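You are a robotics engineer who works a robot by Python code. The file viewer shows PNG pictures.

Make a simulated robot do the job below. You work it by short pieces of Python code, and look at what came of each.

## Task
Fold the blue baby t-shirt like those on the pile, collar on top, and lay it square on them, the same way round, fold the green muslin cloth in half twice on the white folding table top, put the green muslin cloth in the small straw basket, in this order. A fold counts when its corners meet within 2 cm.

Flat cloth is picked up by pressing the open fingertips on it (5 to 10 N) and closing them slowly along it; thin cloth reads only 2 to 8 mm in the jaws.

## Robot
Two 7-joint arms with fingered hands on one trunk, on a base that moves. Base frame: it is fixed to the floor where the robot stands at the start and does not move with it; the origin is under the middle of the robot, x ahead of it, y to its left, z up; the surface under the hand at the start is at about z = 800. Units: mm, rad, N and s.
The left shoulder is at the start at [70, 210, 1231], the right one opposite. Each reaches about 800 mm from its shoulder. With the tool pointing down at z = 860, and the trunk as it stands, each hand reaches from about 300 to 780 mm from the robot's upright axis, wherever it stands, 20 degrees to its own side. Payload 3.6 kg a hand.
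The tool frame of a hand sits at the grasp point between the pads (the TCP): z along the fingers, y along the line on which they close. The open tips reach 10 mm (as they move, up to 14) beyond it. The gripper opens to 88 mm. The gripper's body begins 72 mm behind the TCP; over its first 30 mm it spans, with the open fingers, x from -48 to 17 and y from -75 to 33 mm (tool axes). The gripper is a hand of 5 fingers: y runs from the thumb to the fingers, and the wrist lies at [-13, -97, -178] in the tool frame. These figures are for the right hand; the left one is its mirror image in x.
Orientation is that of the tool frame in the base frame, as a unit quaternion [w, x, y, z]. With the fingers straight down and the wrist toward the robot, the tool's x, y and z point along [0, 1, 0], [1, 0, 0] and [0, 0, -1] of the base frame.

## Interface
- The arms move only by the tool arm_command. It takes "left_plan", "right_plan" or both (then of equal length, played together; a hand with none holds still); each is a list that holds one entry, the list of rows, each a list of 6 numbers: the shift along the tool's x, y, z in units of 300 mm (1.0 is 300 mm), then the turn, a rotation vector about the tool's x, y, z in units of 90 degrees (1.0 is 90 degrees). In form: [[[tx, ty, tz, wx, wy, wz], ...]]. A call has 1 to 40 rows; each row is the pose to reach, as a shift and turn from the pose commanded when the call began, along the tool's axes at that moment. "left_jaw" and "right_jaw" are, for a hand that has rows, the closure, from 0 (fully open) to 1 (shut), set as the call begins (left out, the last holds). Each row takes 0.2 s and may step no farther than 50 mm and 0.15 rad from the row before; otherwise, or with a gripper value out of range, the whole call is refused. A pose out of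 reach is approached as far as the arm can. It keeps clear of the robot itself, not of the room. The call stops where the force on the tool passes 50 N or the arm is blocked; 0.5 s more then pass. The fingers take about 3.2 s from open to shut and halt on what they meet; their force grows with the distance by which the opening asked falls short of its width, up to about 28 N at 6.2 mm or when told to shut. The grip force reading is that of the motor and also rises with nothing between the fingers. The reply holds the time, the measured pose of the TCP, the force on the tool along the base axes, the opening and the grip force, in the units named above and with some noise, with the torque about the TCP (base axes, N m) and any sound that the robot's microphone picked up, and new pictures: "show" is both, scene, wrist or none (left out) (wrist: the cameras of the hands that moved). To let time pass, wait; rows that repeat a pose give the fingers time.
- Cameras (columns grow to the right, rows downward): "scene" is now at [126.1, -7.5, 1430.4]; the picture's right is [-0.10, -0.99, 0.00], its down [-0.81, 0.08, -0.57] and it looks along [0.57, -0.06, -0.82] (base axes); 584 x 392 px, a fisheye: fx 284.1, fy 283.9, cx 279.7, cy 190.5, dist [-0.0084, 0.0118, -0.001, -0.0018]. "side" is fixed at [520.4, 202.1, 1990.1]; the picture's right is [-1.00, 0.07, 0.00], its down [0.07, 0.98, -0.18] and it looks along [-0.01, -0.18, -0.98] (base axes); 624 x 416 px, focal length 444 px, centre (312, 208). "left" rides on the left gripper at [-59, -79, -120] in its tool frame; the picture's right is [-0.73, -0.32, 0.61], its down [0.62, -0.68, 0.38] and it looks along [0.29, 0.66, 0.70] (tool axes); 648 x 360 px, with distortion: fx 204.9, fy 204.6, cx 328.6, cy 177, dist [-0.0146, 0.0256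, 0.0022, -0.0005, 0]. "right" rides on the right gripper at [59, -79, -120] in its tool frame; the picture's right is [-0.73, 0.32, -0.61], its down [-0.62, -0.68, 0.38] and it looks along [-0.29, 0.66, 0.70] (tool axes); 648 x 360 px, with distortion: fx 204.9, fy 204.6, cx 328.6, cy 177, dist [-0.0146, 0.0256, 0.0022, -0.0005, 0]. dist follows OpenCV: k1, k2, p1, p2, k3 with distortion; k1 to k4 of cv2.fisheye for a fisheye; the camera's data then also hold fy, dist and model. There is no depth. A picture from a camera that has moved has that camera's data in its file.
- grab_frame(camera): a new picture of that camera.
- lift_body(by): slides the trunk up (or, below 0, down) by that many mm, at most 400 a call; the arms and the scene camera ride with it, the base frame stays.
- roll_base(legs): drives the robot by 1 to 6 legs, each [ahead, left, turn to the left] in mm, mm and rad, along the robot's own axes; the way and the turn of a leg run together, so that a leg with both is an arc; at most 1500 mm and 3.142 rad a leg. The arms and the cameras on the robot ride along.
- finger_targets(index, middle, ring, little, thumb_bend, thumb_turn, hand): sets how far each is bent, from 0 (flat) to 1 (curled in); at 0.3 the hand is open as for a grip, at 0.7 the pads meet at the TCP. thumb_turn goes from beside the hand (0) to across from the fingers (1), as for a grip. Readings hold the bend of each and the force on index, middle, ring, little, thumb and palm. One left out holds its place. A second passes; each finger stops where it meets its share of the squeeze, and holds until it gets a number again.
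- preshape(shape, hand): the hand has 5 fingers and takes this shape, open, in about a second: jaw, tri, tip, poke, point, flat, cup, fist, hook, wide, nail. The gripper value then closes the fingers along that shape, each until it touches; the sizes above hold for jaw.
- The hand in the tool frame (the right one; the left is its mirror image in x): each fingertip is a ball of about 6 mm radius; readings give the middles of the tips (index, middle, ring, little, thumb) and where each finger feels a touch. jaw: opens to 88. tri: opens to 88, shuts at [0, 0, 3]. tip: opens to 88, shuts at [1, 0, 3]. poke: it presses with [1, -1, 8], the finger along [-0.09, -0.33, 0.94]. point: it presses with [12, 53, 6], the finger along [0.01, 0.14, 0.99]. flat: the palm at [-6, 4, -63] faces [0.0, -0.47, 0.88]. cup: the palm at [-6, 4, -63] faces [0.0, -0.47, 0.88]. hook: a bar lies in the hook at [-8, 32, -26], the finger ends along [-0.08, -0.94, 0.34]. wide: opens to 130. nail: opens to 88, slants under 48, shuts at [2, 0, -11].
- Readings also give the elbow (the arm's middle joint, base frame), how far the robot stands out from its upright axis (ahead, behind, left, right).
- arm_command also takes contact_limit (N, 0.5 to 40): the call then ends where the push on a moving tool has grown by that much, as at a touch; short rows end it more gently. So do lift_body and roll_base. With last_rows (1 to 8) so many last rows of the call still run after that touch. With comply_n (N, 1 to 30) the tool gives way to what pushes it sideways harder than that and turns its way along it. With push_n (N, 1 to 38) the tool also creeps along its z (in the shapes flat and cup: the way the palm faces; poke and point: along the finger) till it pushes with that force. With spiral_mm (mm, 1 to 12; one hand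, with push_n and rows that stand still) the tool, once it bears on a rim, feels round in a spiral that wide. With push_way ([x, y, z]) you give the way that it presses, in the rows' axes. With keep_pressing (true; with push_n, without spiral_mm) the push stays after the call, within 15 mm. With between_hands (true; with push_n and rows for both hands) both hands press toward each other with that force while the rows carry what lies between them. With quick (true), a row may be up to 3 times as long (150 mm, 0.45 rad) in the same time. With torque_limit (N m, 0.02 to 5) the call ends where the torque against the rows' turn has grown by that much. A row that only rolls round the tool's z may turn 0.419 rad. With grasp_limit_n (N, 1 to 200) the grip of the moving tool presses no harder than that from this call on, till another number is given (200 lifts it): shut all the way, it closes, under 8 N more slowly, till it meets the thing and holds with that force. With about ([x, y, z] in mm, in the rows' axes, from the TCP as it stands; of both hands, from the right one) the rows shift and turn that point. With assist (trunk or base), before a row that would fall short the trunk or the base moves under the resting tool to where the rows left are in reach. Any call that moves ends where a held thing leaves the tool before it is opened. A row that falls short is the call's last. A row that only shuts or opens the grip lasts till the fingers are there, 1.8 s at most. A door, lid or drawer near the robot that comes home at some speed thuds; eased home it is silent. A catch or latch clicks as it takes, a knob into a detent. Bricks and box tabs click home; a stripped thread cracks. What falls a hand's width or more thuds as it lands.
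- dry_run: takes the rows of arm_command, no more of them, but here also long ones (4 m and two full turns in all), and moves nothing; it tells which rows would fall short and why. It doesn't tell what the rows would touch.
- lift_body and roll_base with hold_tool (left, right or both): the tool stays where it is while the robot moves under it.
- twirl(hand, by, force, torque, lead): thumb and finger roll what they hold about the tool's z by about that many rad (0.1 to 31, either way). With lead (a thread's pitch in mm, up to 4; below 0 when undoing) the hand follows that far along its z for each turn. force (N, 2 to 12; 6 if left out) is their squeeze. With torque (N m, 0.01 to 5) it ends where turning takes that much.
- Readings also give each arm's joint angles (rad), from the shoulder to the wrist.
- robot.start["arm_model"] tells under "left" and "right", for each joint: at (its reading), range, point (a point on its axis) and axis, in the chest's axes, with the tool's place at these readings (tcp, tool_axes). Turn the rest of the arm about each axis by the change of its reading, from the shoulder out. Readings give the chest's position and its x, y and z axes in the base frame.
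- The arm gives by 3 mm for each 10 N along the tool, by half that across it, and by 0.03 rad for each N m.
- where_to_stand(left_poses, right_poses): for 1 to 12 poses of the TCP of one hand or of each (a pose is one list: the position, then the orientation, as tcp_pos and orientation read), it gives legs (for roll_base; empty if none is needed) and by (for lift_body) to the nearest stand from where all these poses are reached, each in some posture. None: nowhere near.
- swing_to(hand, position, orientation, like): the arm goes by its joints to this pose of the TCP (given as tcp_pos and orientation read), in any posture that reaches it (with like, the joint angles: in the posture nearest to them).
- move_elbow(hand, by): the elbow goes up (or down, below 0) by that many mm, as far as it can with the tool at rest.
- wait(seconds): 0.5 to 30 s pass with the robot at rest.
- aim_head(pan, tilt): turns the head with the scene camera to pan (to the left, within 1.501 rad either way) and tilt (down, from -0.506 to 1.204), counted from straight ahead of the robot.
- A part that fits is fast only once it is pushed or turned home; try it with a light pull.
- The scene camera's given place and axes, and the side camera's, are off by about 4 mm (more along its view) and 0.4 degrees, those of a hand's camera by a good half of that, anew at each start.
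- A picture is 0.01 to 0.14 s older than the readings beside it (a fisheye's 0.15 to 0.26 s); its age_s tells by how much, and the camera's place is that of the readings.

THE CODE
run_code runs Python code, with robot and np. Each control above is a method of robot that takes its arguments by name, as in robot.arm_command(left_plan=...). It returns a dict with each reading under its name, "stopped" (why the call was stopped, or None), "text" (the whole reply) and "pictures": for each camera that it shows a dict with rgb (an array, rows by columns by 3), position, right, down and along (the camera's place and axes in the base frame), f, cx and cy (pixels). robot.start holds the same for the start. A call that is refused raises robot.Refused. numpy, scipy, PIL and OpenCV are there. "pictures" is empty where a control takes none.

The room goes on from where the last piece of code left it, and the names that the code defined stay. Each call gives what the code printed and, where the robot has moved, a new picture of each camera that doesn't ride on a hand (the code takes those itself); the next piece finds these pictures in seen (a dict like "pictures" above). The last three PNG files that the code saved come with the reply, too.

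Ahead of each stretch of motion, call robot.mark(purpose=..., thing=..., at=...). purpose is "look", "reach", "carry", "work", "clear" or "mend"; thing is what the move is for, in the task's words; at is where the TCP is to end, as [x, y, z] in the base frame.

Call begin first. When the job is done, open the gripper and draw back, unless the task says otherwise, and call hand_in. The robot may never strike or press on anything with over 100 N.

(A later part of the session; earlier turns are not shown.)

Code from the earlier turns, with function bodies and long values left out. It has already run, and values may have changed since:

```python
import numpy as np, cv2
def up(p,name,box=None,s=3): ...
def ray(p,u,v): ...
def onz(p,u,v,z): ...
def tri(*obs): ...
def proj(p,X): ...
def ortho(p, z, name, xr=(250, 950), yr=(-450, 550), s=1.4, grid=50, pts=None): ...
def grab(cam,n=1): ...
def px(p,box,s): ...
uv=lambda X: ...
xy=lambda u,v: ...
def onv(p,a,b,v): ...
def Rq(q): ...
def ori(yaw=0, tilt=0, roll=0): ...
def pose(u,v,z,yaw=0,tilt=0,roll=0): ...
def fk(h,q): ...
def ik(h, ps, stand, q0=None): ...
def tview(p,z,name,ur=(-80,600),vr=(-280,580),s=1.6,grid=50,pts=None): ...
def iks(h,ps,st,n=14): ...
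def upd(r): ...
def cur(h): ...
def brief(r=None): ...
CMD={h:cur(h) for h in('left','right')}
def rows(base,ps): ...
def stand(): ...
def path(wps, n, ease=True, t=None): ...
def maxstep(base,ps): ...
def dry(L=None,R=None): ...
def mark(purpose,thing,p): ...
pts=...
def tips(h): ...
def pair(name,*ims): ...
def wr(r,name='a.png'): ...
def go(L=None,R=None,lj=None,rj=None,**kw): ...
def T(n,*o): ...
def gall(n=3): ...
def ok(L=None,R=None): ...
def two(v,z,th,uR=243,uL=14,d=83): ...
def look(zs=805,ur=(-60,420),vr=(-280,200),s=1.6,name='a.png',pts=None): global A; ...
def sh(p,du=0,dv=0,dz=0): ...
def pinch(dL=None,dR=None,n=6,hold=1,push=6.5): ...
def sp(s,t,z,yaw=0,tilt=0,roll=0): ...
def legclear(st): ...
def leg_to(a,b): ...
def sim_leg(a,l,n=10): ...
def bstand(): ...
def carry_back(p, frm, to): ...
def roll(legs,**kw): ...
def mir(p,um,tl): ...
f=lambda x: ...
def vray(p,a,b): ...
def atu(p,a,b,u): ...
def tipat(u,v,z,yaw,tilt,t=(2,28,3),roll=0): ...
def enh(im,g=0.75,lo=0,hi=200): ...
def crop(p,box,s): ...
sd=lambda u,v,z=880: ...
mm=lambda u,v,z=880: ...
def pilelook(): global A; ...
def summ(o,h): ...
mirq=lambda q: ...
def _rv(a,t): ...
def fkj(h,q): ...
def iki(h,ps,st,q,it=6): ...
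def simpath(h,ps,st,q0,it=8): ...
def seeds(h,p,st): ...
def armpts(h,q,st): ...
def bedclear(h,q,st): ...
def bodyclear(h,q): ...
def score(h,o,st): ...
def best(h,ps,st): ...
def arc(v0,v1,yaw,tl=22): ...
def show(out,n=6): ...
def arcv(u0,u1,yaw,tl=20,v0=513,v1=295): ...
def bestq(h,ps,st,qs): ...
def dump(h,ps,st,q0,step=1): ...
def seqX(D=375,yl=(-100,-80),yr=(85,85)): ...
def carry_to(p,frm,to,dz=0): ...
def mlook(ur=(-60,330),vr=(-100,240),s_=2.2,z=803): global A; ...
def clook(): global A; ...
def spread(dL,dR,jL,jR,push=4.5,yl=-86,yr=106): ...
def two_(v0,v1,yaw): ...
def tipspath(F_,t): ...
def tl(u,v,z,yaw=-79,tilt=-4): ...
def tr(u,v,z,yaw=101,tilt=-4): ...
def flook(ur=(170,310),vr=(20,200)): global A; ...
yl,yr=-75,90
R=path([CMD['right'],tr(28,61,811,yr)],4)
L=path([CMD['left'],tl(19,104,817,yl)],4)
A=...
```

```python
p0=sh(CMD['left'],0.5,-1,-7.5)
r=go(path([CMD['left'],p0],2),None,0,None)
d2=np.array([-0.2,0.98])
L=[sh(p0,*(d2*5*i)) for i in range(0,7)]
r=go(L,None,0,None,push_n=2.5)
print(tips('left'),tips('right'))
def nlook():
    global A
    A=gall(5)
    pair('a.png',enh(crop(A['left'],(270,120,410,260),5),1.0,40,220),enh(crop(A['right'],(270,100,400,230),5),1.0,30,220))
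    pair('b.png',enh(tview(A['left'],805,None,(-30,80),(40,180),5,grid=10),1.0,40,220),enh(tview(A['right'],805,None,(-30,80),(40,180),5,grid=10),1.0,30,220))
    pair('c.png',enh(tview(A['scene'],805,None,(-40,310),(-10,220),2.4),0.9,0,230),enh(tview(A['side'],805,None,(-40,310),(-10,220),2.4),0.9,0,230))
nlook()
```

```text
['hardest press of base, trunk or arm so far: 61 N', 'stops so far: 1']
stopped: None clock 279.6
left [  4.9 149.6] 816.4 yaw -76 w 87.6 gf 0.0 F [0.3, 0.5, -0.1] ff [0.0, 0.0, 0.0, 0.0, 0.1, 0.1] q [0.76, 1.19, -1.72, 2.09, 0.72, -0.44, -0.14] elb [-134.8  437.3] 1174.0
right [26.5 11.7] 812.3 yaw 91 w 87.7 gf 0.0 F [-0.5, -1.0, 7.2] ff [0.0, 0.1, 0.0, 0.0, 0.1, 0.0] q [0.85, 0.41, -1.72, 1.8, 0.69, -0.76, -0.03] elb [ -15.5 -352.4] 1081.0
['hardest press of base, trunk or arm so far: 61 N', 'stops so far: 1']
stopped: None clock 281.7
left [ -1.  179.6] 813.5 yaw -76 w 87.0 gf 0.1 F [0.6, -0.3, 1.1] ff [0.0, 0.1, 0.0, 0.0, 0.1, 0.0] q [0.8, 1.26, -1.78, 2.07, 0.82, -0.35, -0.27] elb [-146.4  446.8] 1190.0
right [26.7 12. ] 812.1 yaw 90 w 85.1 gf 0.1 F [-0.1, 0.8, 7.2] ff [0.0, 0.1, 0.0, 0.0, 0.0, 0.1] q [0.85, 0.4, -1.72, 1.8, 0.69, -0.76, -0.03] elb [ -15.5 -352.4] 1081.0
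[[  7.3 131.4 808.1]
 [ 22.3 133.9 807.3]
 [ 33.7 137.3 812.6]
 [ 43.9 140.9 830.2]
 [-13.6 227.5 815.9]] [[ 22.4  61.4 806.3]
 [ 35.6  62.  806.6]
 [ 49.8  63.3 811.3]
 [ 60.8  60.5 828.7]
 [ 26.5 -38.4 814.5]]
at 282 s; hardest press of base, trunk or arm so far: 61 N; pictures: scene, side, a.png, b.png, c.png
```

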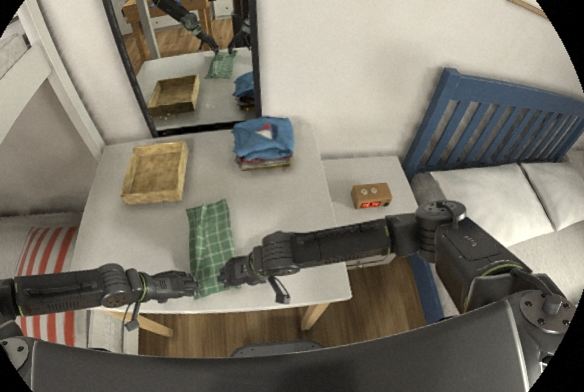

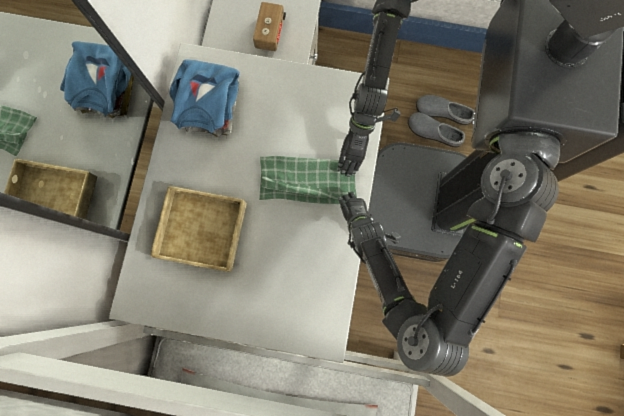

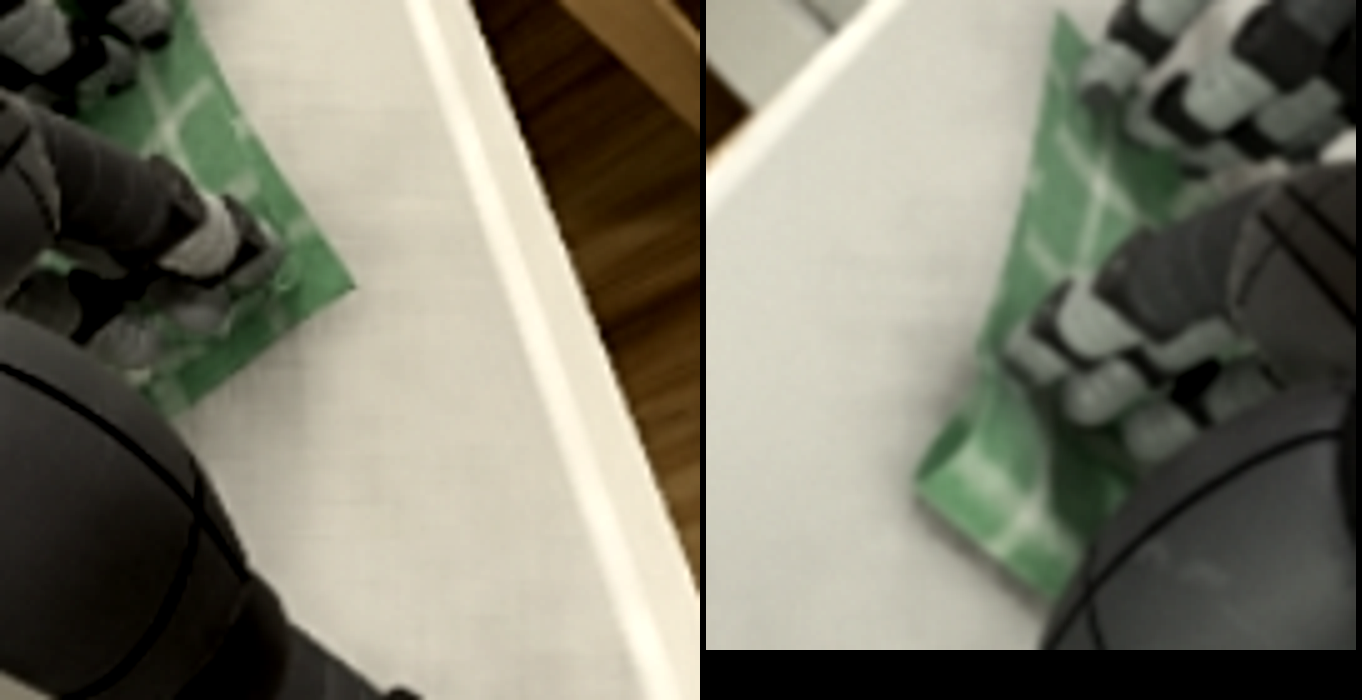

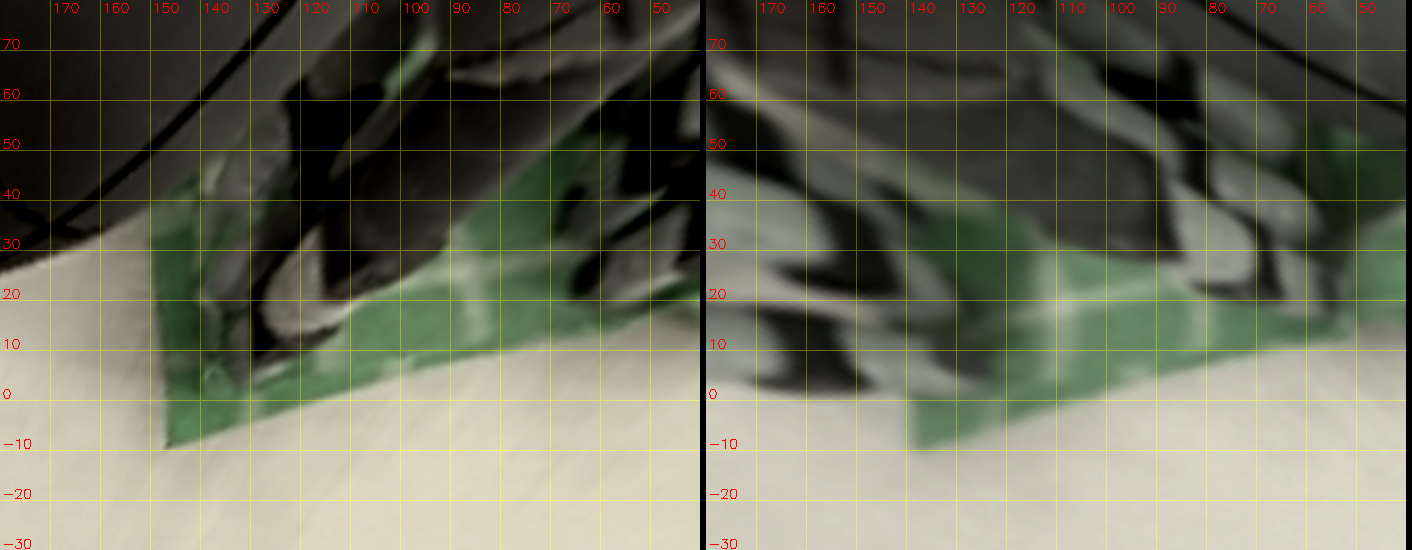

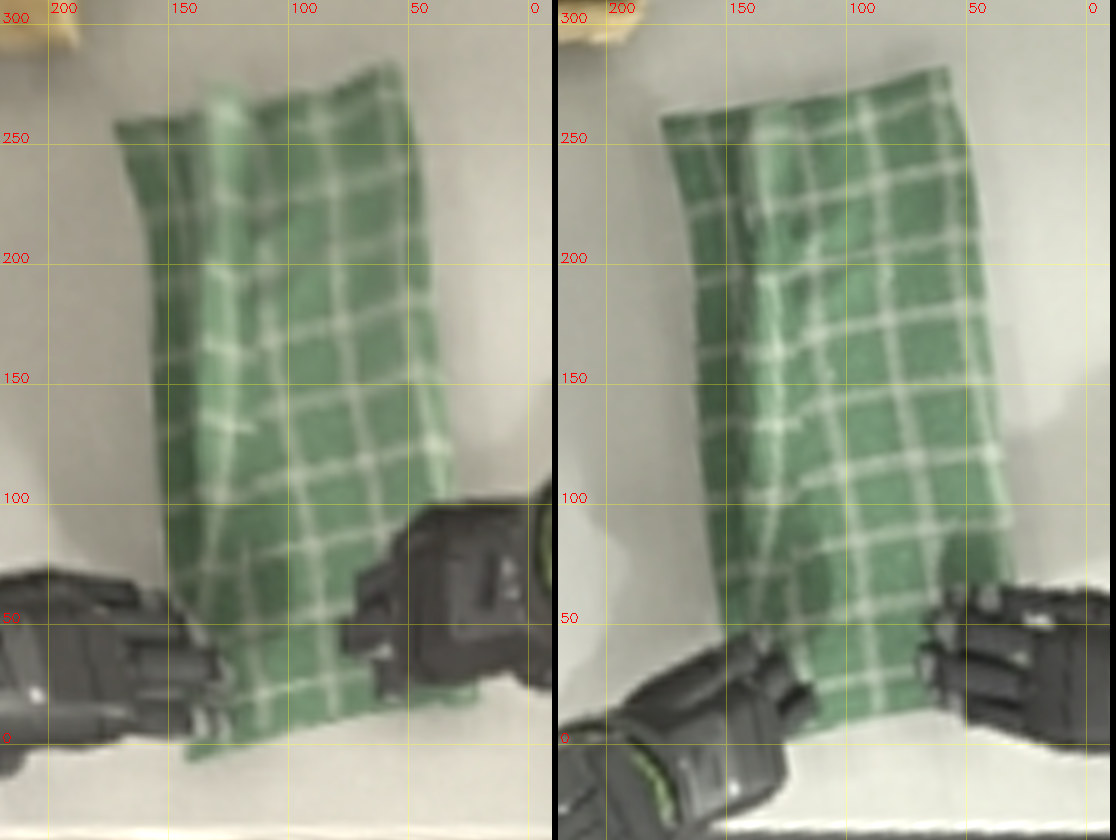

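```python
A=gall(8)
pair('a.png',enh(crop(A['left'],(100,150,400,360),3),0.8,0,220),enh(crop(A['right'],(300,100,560,360),2.5),0.85,0,220))
def cr(p,pts,pad=12,s_=9):
    m=proj(p,np.array([[*xy(a,b),c] for a,b,c in pts])); box=(int(m[:,0].min()-pad),int(m[:,1].min()-pad),int(m[:,0].max()+pad),int(m[:,1].max()+pad)); return crop(p,box,s_),box
pts=[(-10,20,800),(-10,150,800),(290,50,800),(270,180,800)]
i1,b1=cr(A['scene'],pts,8,7); i2,b2=cr(A['side'],pts,8,7); print(b1,b2)
pair('b.png',enh(i1,0.9,20,200),enh(i2,0.9,20,220))
pair('c.png',enh(crop(A['scene'],(190,40,250,90),10),0.9,20,200),enh(crop(A['side'],(0,90,50,165),8),0.9,20,200))
```

```text
Traceback (most recent call last):
  File "code156", line 2, in <module>
    pair('a.png',enh(crop(A['left'],(100,150,400,360),3),0.8,0,220),enh(crop(A['right'],(300,100,560,360),2.5),0.85,0,220))
                                                                        ~~~~^^^^^^^^^^^^^^^^^^^^^^^^^^^^^^^^^^
  File "code76", line 5, in crop
    im=Image.fromarray(p['rgb']).crop(box); return np.array(im.resize((im.width*s,im.height*s),Image.BICUBIC))
                                                            ~~~~~~~~~^^^^^^^^^^^^^^^^^^^^^^^^^^^^^^^^^^^^^^^^
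TypeError: 'float' object cannot be interpreted as an integer
at 283 s; hardest press of base, trunk or arm so far: 61 N; pictures: none, as the robot has not moved
```

```python
pair('a.png',enh(crop(A['left'],(100,150,400,360),3),0.8,0,220),enh(crop(A['right'],(330,100,560,360),3),0.85,0,220))
def cr(p,pts,pad=12,s_=9):
    m=proj(p,np.array([[*xy(a,b),c] for a,b,c in pts])); box=(int(m[:,0].min()-pad),int(m[:,1].min()-pad),int(m[:,0].max()+pad),int(m[:,1].max()+pad)); return crop(p,box,s_),box
pts=[(-10,20,800),(-10,150,800),(290,50,800),(270,180,800)]
i1,b1=cr(A['scene'],pts,8,7); i2,b2=cr(A['side'],pts,8,7); print(b1,b2)
pair('b.png',enh(i1,0.9,20,200),enh(i2,0.9,20,220))
pair('c.png',enh(crop(A['scene'],(190,40,250,90),10),0.9,20,200),enh(crop(A['side'],(0,90,50,165),8),0.9,20,200))
```

```text
(175, 189, 250, 309) (247, 145, 373, 214)
at 283 s; hardest press of base, trunk or arm so far: 61 N; pictures: a.png, b.png, c.png
```

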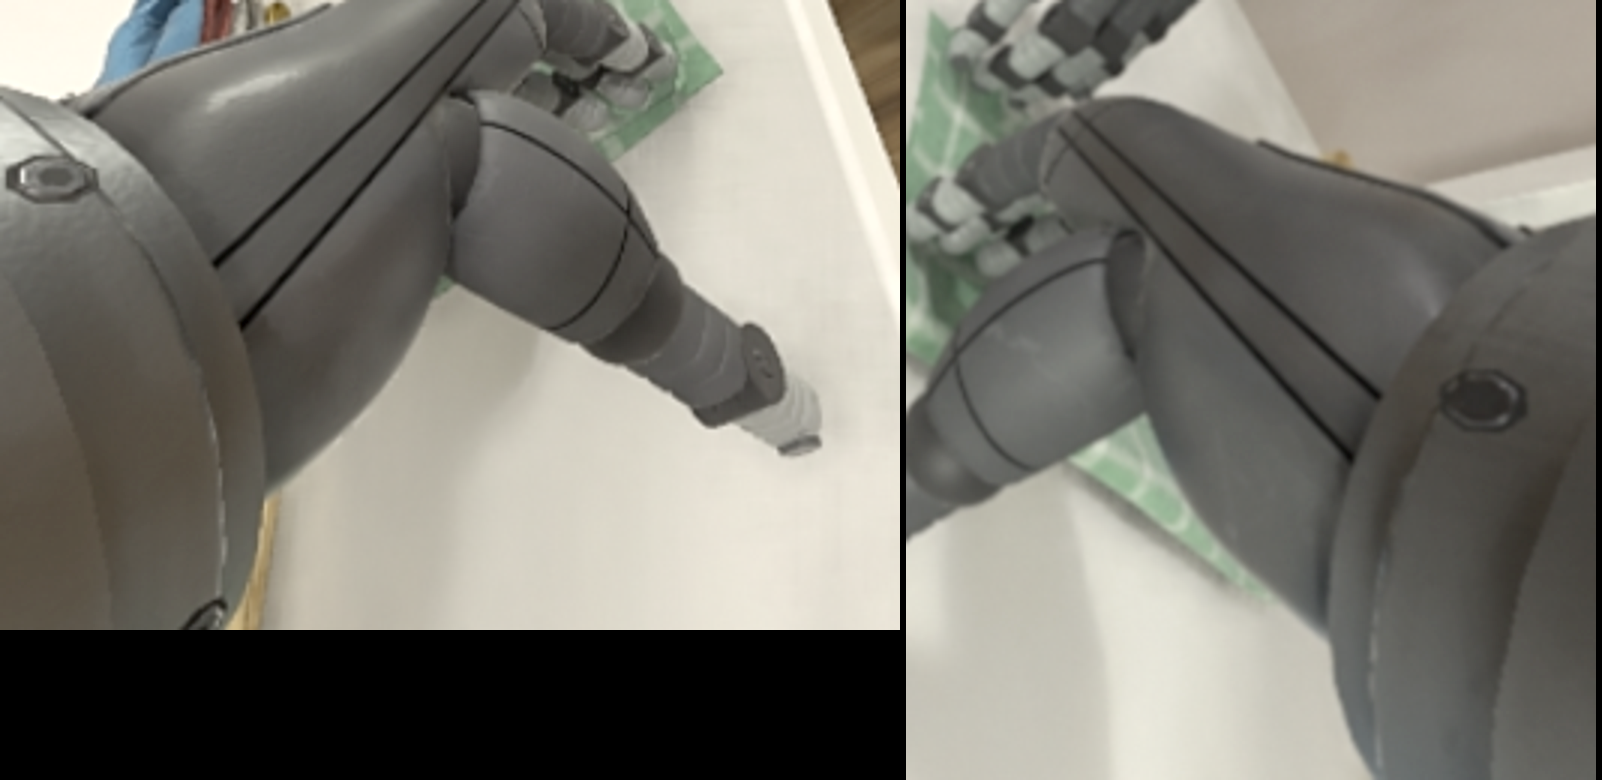

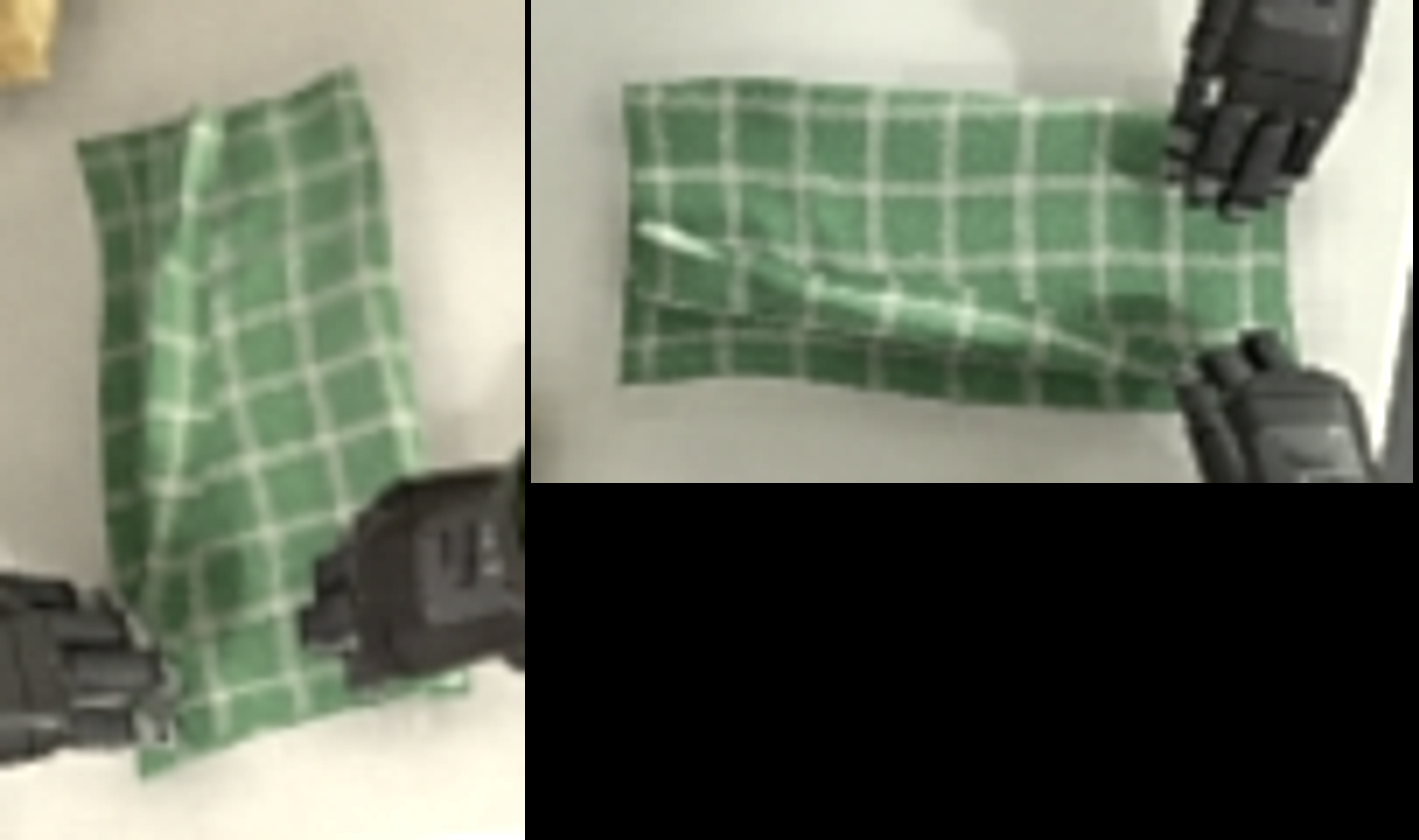

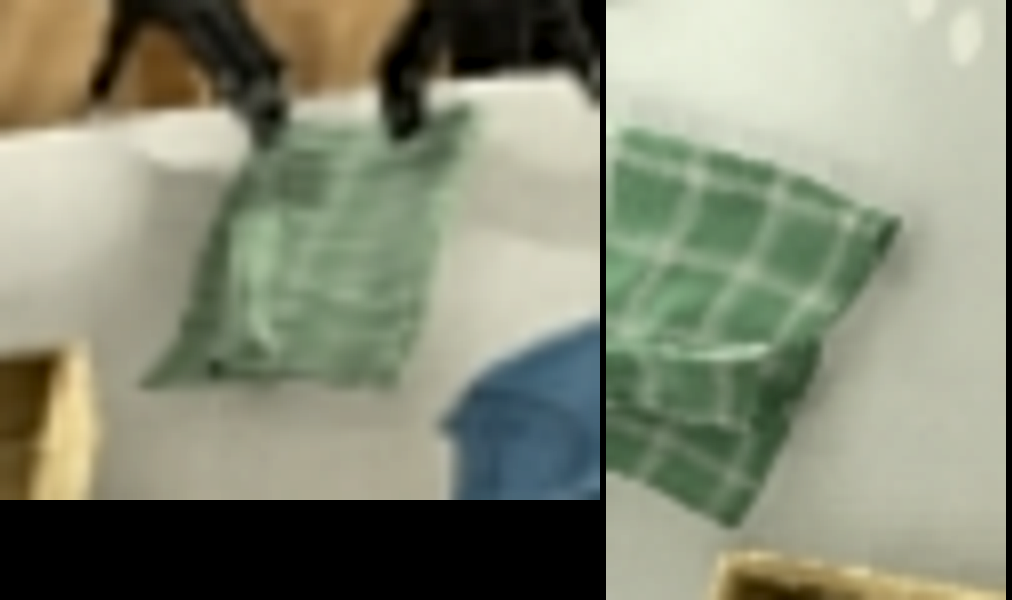

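```python
A=gall(10)
pair('a.png',enh(crop(A['left'],(275,145,350,215),10),0.7,20,170),enh(crop(A['right'],(325,98,385,158),11),0.8,20,190))
pair('b.png',enh(tview(A['scene'],805,None,(-40,310),(-10,220),2.4,grid=25),0.9,0,230),enh(tview(A['side'],805,None,(-40,310),(-10,220),2.4,grid=25),0.9,0,230))
```

```text
at 283 s; hardest press of base, trunk or arm so far: 61 N; pictures: a.png, b.png
```

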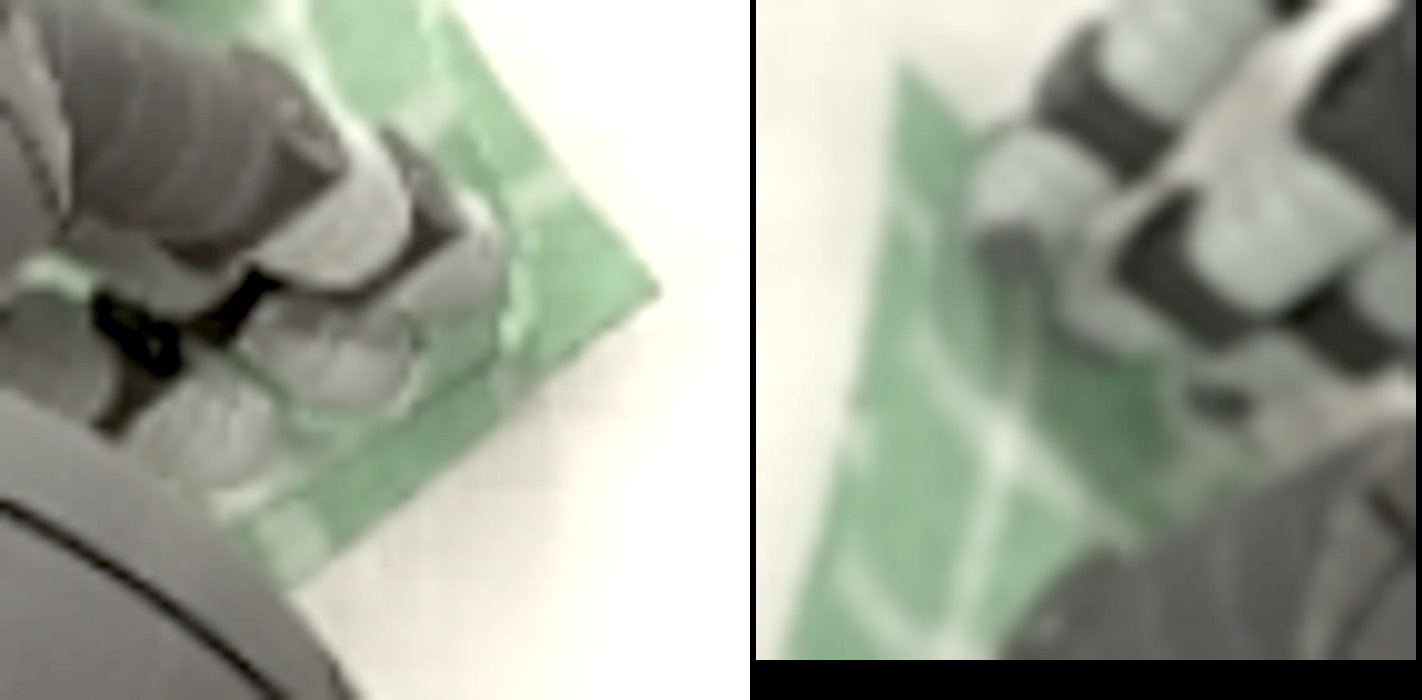

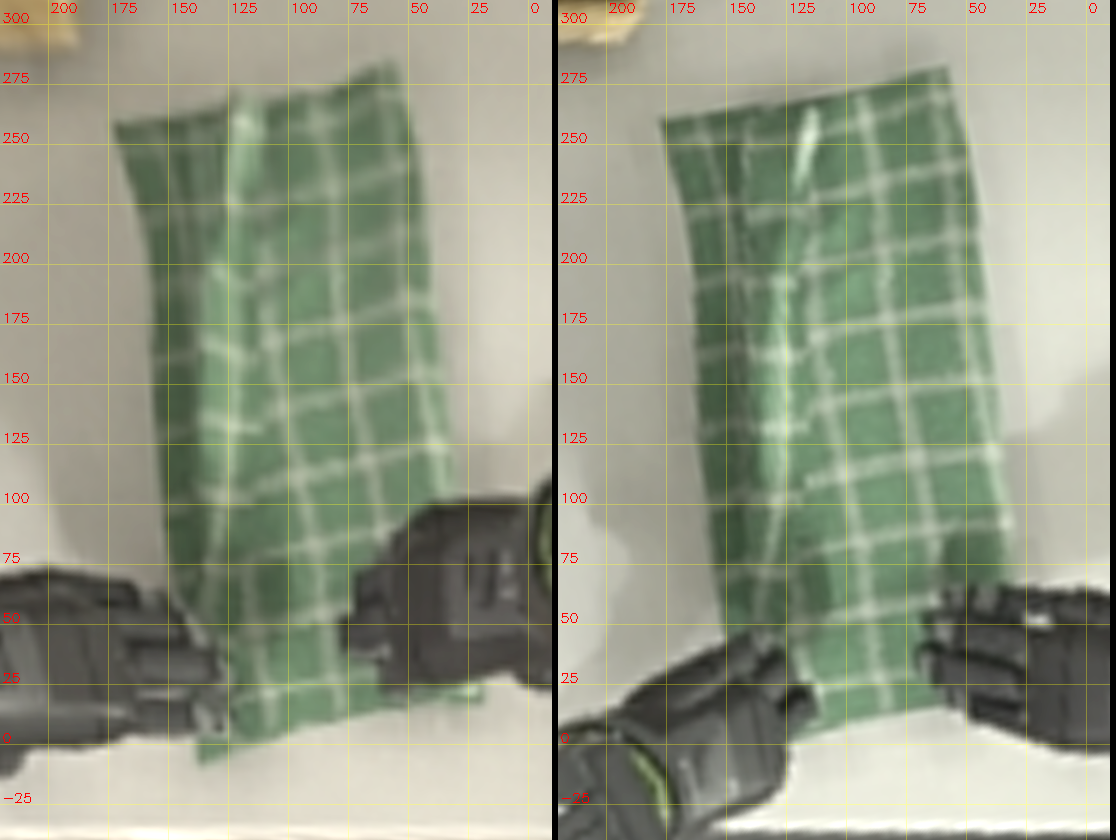

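```python
p0=CMD['left']
L=path([p0,sh(p0,0,3,8),sh(p0,1,-4,17),sh(p0,3,-17,12)],5)
mark('mend','green muslin cloth',L[-1]); r=go(L,None,0,None)
print(tips('left'))
def nlook():
    global A
    A=gall(6)
    pair('a.png',enh(crop(A['left'],(260,130,380,250),6),0.75,20,190),enh(crop(A['right'],(305,95,405,195),7),0.85,20,200))
    pair('b.png',enh(tview(A['scene'],805,None,(-40,310),(-10,220),2.4,grid=25),0.9,0,230),enh(tview(A['side'],805,None,(-40,310),(-10,220),2.4,grid=25),0.9,0,230))
nlook()
```

```text
['hardest press of base, trunk or arm so far: 61 N', 'stops so far: 1']
stopped: None clock 284.2
left [  1.9 163.1] 825.1 yaw -76 w 86.4 gf 0.1 F [0.0, 0.1, 0.4] ff [0.0, 0.1, 0.0, 0.0, 0.0, 0.0] q [0.79, 1.24, -1.74, 2.12, 0.77, -0.42, -0.2] elb [-142.8  444.6] 1186.0
right [26.3 12.2] 813.5 yaw 90 w 84.7 gf 0.0 F [1.0, 1.7, 7.5] ff [0.0, 0.0, 0.0, 0.1, 0.0, 0.0] q [0.85, 0.41, -1.72, 1.8, 0.69, -0.76, -0.02] elb [ -15.5 -352.4] 1082.0
[[ 10.2 114.4 818.5]
 [ 23.9 117.3 818.9]
 [ 36.6 120.8 824. ]
 [ 46.8 124.3 841.6]
 [-10.7 211.  827.7]]
at 284 s; hardest press of base, trunk or arm so far: 61 N; pictures: scene, side, a.png, b.png
```

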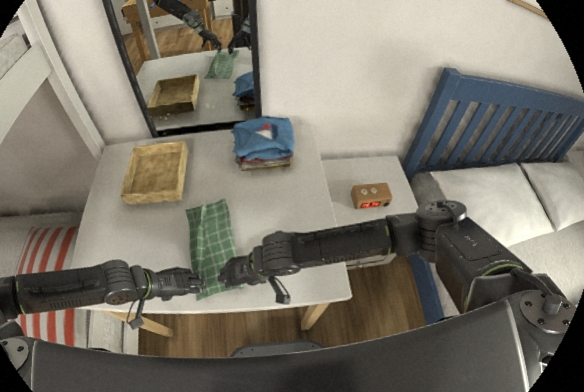

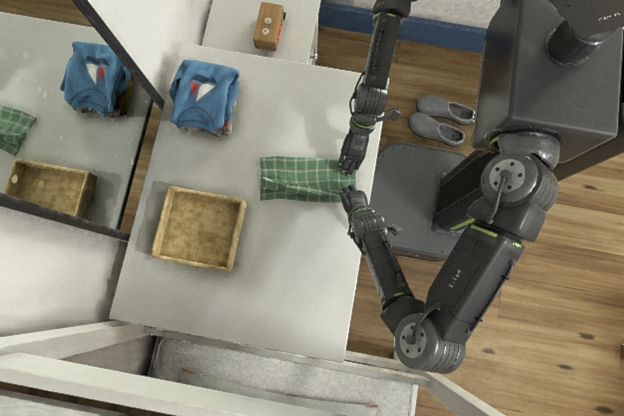

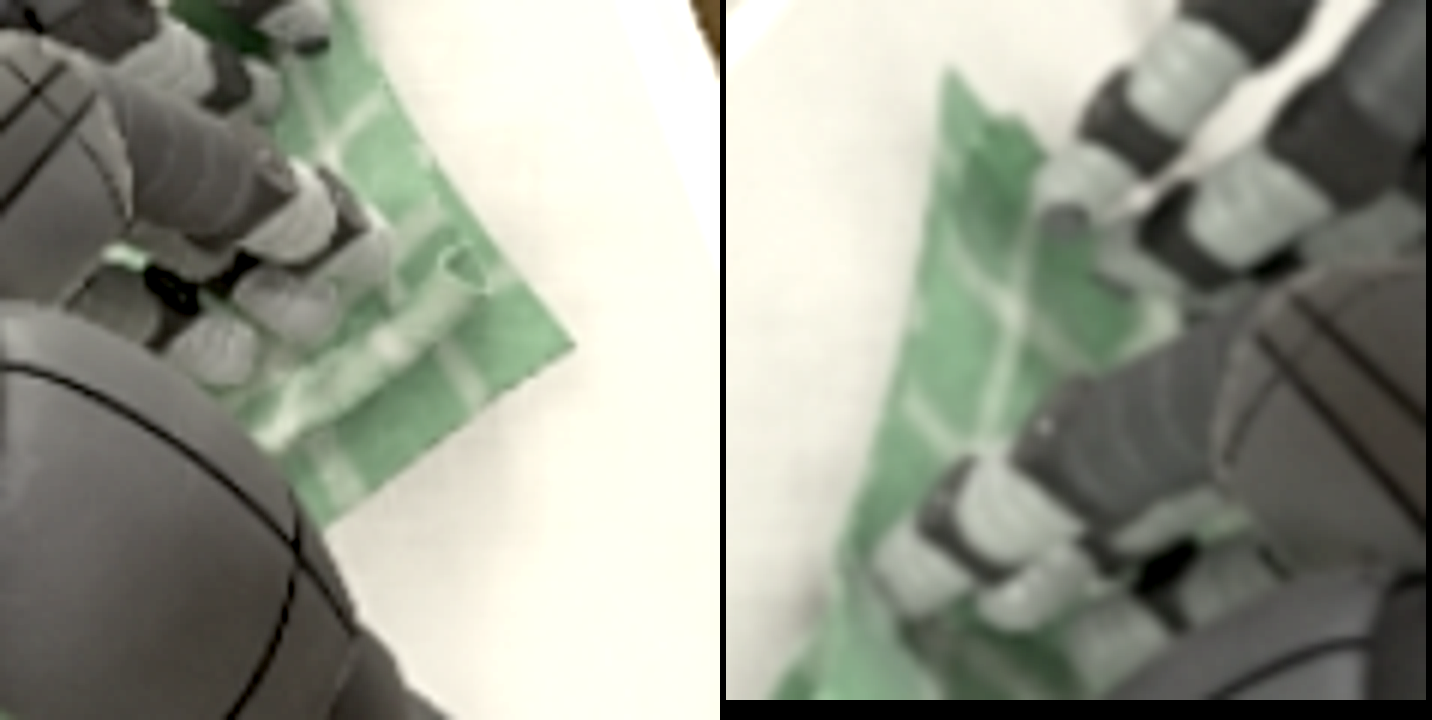

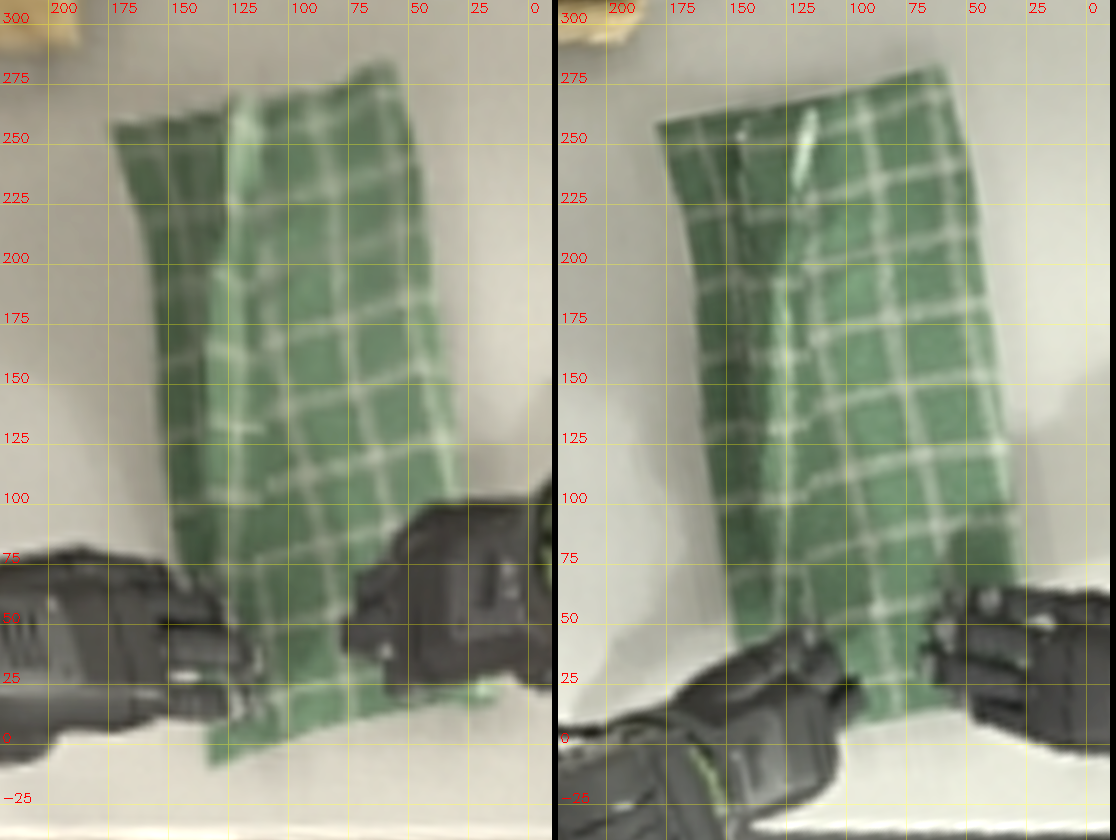

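```python
fl=px(A['left'],(260,130,380,250),6); fr=px(A['right'],(305,95,405,195),7)
print(T(fl(577,346),fr(950-726,65)))
print(T(fl(480,290),fr(1025-726,122)))
print(T(fl(447,255),fr(1025-726,122)))
pair('a.png',enh(tview(A['left'],803,None,(-20,70),(70,160),8,grid=10),0.8,30,190),enh(tview(A['right'],803,None,(-20,70),(70,160),8,grid=10),0.9,30,200))
pair('b.png',enh(tview(A['left'],813,None,(-20,70),(70,160),8,grid=10),0.8,30,190),enh(tview(A['right'],813,None,(-20,70),(70,160),8,grid=10),0.9,30,200))
```

```text
({'position': array([318.8,  63.6, 943.9]), 'right': array([-0.6543,  0.3681, -0.6606]), 'down': array([ 0.6563,  0.7102, -0.2544]), 'along': array([ 0.3756, -0.6001, -0.7063]), 'f': 204.9, 'cx': 328.6, 'cy': 177.0, 'fy': 204.6, 'dist': array([-0.0146,  0.0256,  0.0022, -0.0005,  0.    ]), 'model': 'radial', 'age_s': 0.042, 'rgb': array([[[234, 229, 215],
        [234, 228, 214],
        [234, 228, 214],
        ...,
        [ 16,  14,  13],
        [ 16,  15,  12],
        [ 16,  14,  12]],

       [[234, 228, 214],
        [234, 228, 214],
        [234, 228, 214],
        ...,
        [ 16,  15,  13],
        [ 16,  15,  13],
        [ 15,  14,  12]],

       [[236, 228, 215],
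        [236, 230, 216],
        [235, 229, 215],
        ...,
        [ 16,  15,  13],
        [ 16,  15,  13],
        [ 16,  14,  12]],

       ...,

       [[ 50,  48,  42],
        [ 51,  49,  43],
        [ 51,  48,  42],
        ...,
        [111,  89,  62],
        [111,  88,  62],
        [111,  89,  62]],

       [[ 50,  48,  42],
        [ 50,  48,  42],
        [ 50,  48,  43],
        ...,
        [112,  90,  62],
        [112,  90,  62],
        [112,  90,  63]],

       [[ 50,  48,  43],
        [ 50,  48,  42],
        [ 50,  48,  43],
        ...,
        [112,  90,  62],
        [112,  90,  63],
        [113,  90,  63]]], shape=(360, 648, 3), dtype=uint8)}, 355.75, 187.25) [-100.  -350.5] 1121.1 [0.0]
[ 168.5 -478.5 1121.1]
({'position': array([318.8,  63.6, 943.9]), 'right': array([-0.6543,  0.3681, -0.6606]), 'down': array([ 0.6563,  0.7102, -0.2544]), 'along': array([ 0.3756, -0.6001, -0.7063]), 'f': 204.9, 'cx': 328.6, 'cy': 177.0, 'fy': 204.6, 'dist': array([-0.0146,  0.0256,  0.0022, -0.0005,  0.    ]), 'model': 'radial', 'age_s': 0.042, 'rgb': array([[[234, 229, 215],
        [234, 228, 214],
        [234, 228, 214],
        ...,
        [ 16,  14,  13],
        [ 16,  15,  12],
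        [ 16,  14,  12]],

       [[234, 228, 214],
        [234, 228, 214],
        [234, 228, 214],
        ...,
        [ 16,  15,  13],
        [ 16,  15,  13],
        [ 15,  14,  12]],

       [[236, 228, 215],
        [236, 230, 216],
        [235, 229, 215],
        ...,
        [ 16,  15,  13],
        [ 16,  15,  13],
        [ 16,  14,  12]],

       ...,

       [[ 50,  48,  42],
        [ 51,  49,  43],
        [ 51,  48,  42],
        ...,
        [111,  89,  62],
        [111,  88,  62],
        [111,  89,  62]],

       [[ 50,  48,  42],
        [ 50,  48,  42],
        [ 50,  48,  43],
        ...,
        [112,  90,  62],
        [112,  90,  62],
        [112,  90,  63]],

       [[ 50,  48,  43],
        [ 50,  48,  42],
        [ 50,  48,  43],
        ...,
        [112,  90,  62],
        [112,  90,  63],
        [113,  90,  63]]], shape=(360, 648, 3), dtype=uint8)}, 339.5833333333333, 177.91666666666666) [ 40.7 281.9] 713.2 [0.0]
[459.2 100.5 713.2]
({'position': array([318.8,  63.6, 943.9]), 'right': array([-0.6543,  0.3681, -0.6606]), 'down': array([ 0.6563,  0.7102, -0.2544]), 'along': array([ 0.3756, -0.6001, -0.7063]), 'f': 204.9, 'cx': 328.6, 'cy': 177.0, 'fy': 204.6, 'dist': array([-0.0146,  0.0256,  0.0022, -0.0005,  0.    ]), 'model': 'radial', 'age_s': 0.042, 'rgb': array([[[234, 229, 215],
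        [234, 228, 214],
        [234, 228, 214],
        ...,
        [ 16,  14,  13],
        [ 16,  15,  12],
        [ 16,  14,  12]],

       [[234, 228, 214],
        [234, 228, 214],
        [234, 228, 214],
        ...,
        [ 16,  15,  13],
        [ 16,  15,  13],
        [ 15,  14,  12]],

       [[236, 228, 215],
        [236, 230, 216],
        [235, 229, 215],
        ...,
        [ 16,  15,  13],
        [ 16,  15,  13],
        [ 16,  14,  12]],

       ...,

       [[ 50,  48,  42],
        [ 51,  49,  43],
        [ 51,  48,  42],
        ...,
        [111,  89,  62],
        [111,  88,  62],
        [111,  89,  62]],

       [[ 50,  48,  42],
        [ 50,  48,  42],
        [ 50,  48,  43],
        ...,
        [112,  90,  62],
        [112,  90,  62],
        [112,  90,  63]],

       [[ 50,  48,  43],
        [ 50,  48,  42],
        [ 50,  48,  43],
        ...,
        [112,  90,  62],
        [112,  90,  63],
        [113,  90,  63]]], shape=(360, 648, 3), dtype=uint8)}, 334.0833333333333, 172.08333333333334) [ 40.7 281.9] 713.2 [0.0]
[459.2 100.5 713.2]
at 284 s; hardest press of base, trunk or arm so far: 61 N; pictures: a.png, b.png
```

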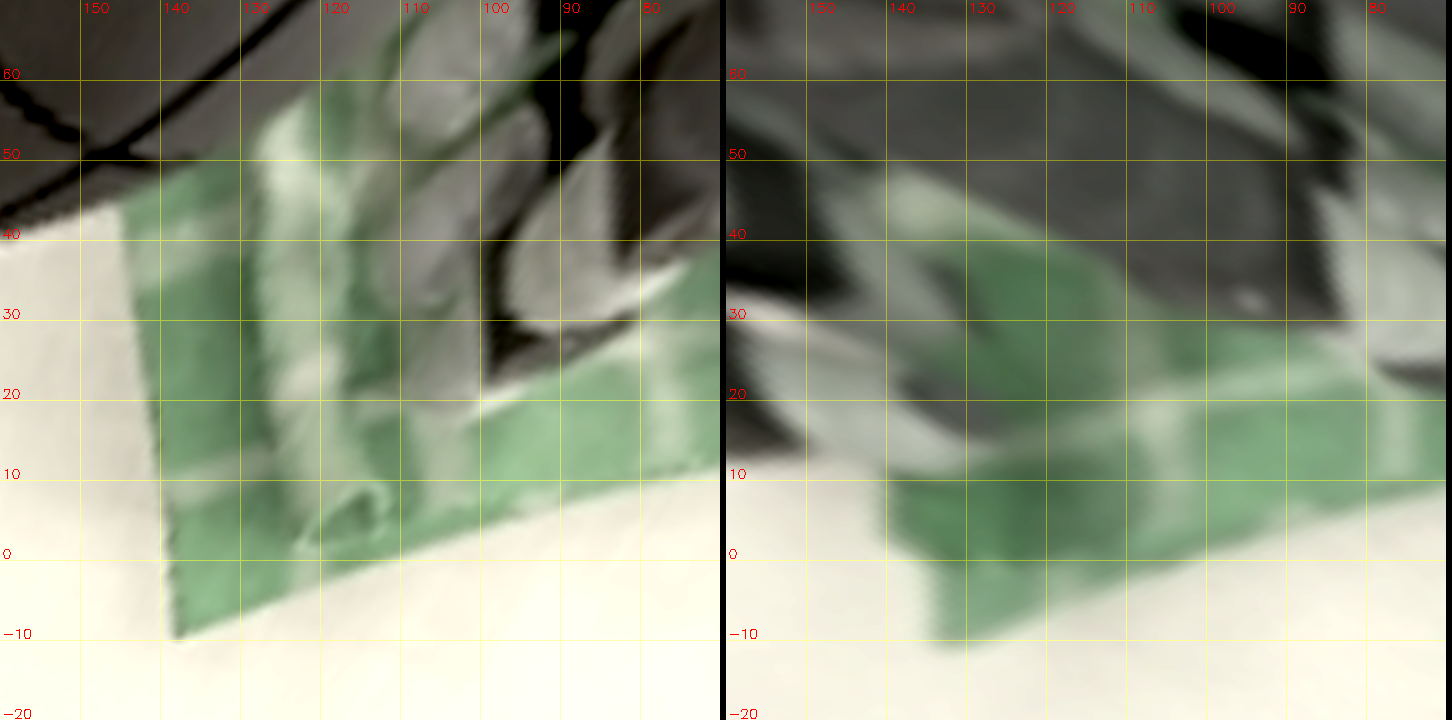

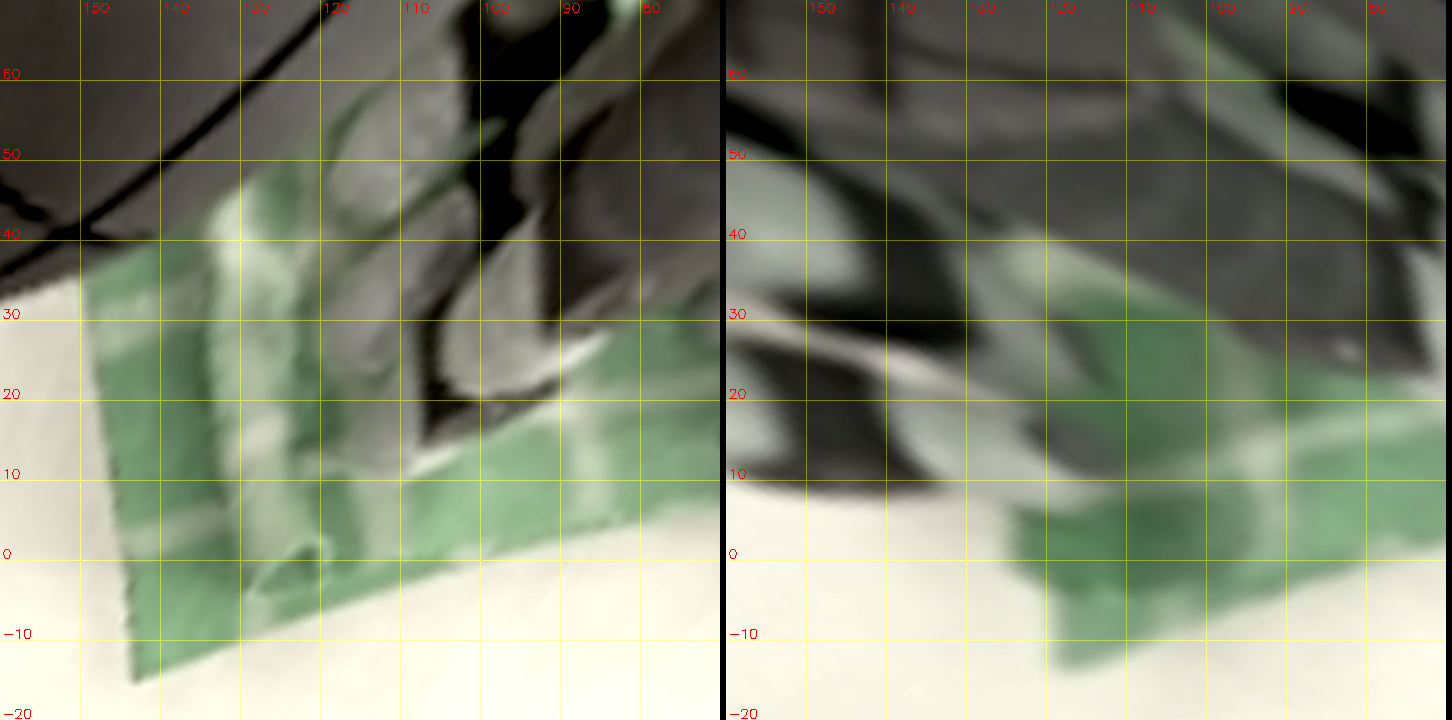

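```python
L=path([CMD['left'],tl(19,107,817,yl),tl(19,106,810.5,yl),tl(17,113,809,yl)],4)
r=go(L,None,0,None)
p0=CMD['left']; d2=np.array([-0.2,0.98])
L=[sh(p0,*(d2*5*i)) for i in range(1,7)]
r=go(L,None,0,None,push_n=2)
print(tips('left'))
nlook()
```

```text
['hardest press of base, trunk or arm so far: 61 N', 'stops so far: 1']
stopped: None clock 285.7
left [  2.6 160.4] 814.6 yaw -75 w 86.4 gf 0.1 F [-0.3, 0.2, 0.2] ff [0.0, 0.1, 0.0, 0.1, 0.1, 0.0] q [0.75, 1.22, -1.72, 2.09, 0.71, -0.4, -0.15] elb [-140.8  441. ] 1178.0
right [26.4 12. ] 813.4 yaw 90 w 84.4 gf 0.0 F [1.0, 1.0, 7.3] ff [0.1, 0.1, 0.0, 0.0, 0.0, 0.0] q [0.85, 0.41, -1.72, 1.8, 0.69, -0.76, -0.02] elb [ -15.5 -352.4] 1082.0
['hardest press of base, trunk or arm so far: 61 N', 'stops so far: 1']
stopped: None clock 287.6
left [ -3.5 189.1] 812.7 yaw -75 w 87.4 gf 0.0 F [-0.7, -1.7, 1.9] ff [0.0, 0.0, 0.0, 0.1, 0.1, 0.1] q [0.79, 1.29, -1.79, 2.06, 0.83, -0.31, -0.29] elb [-152.5  450.4] 1195.0
right [26.6 12. ] 813.6 yaw 90 w 84.6 gf 0.0 F [1.2, 1.9, 6.6] ff [0.1, 0.0, 0.1, 0.0, 0.0, 0.1] q [0.85, 0.41, -1.72, 1.8, 0.69, -0.76, -0.02] elb [ -15.5 -352.4] 1082.0
[[  5.  139.9 806.6]
 [ 18.8 143.3 807. ]
 [ 31.5 147.1 812.3]
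 [ 41.5 150.8 830. ]
 [-16.5 237.  814.8]]
at 288 s; hardest press of base, trunk or arm so far: 61 N; pictures: scene, side, a.png, b.png
```

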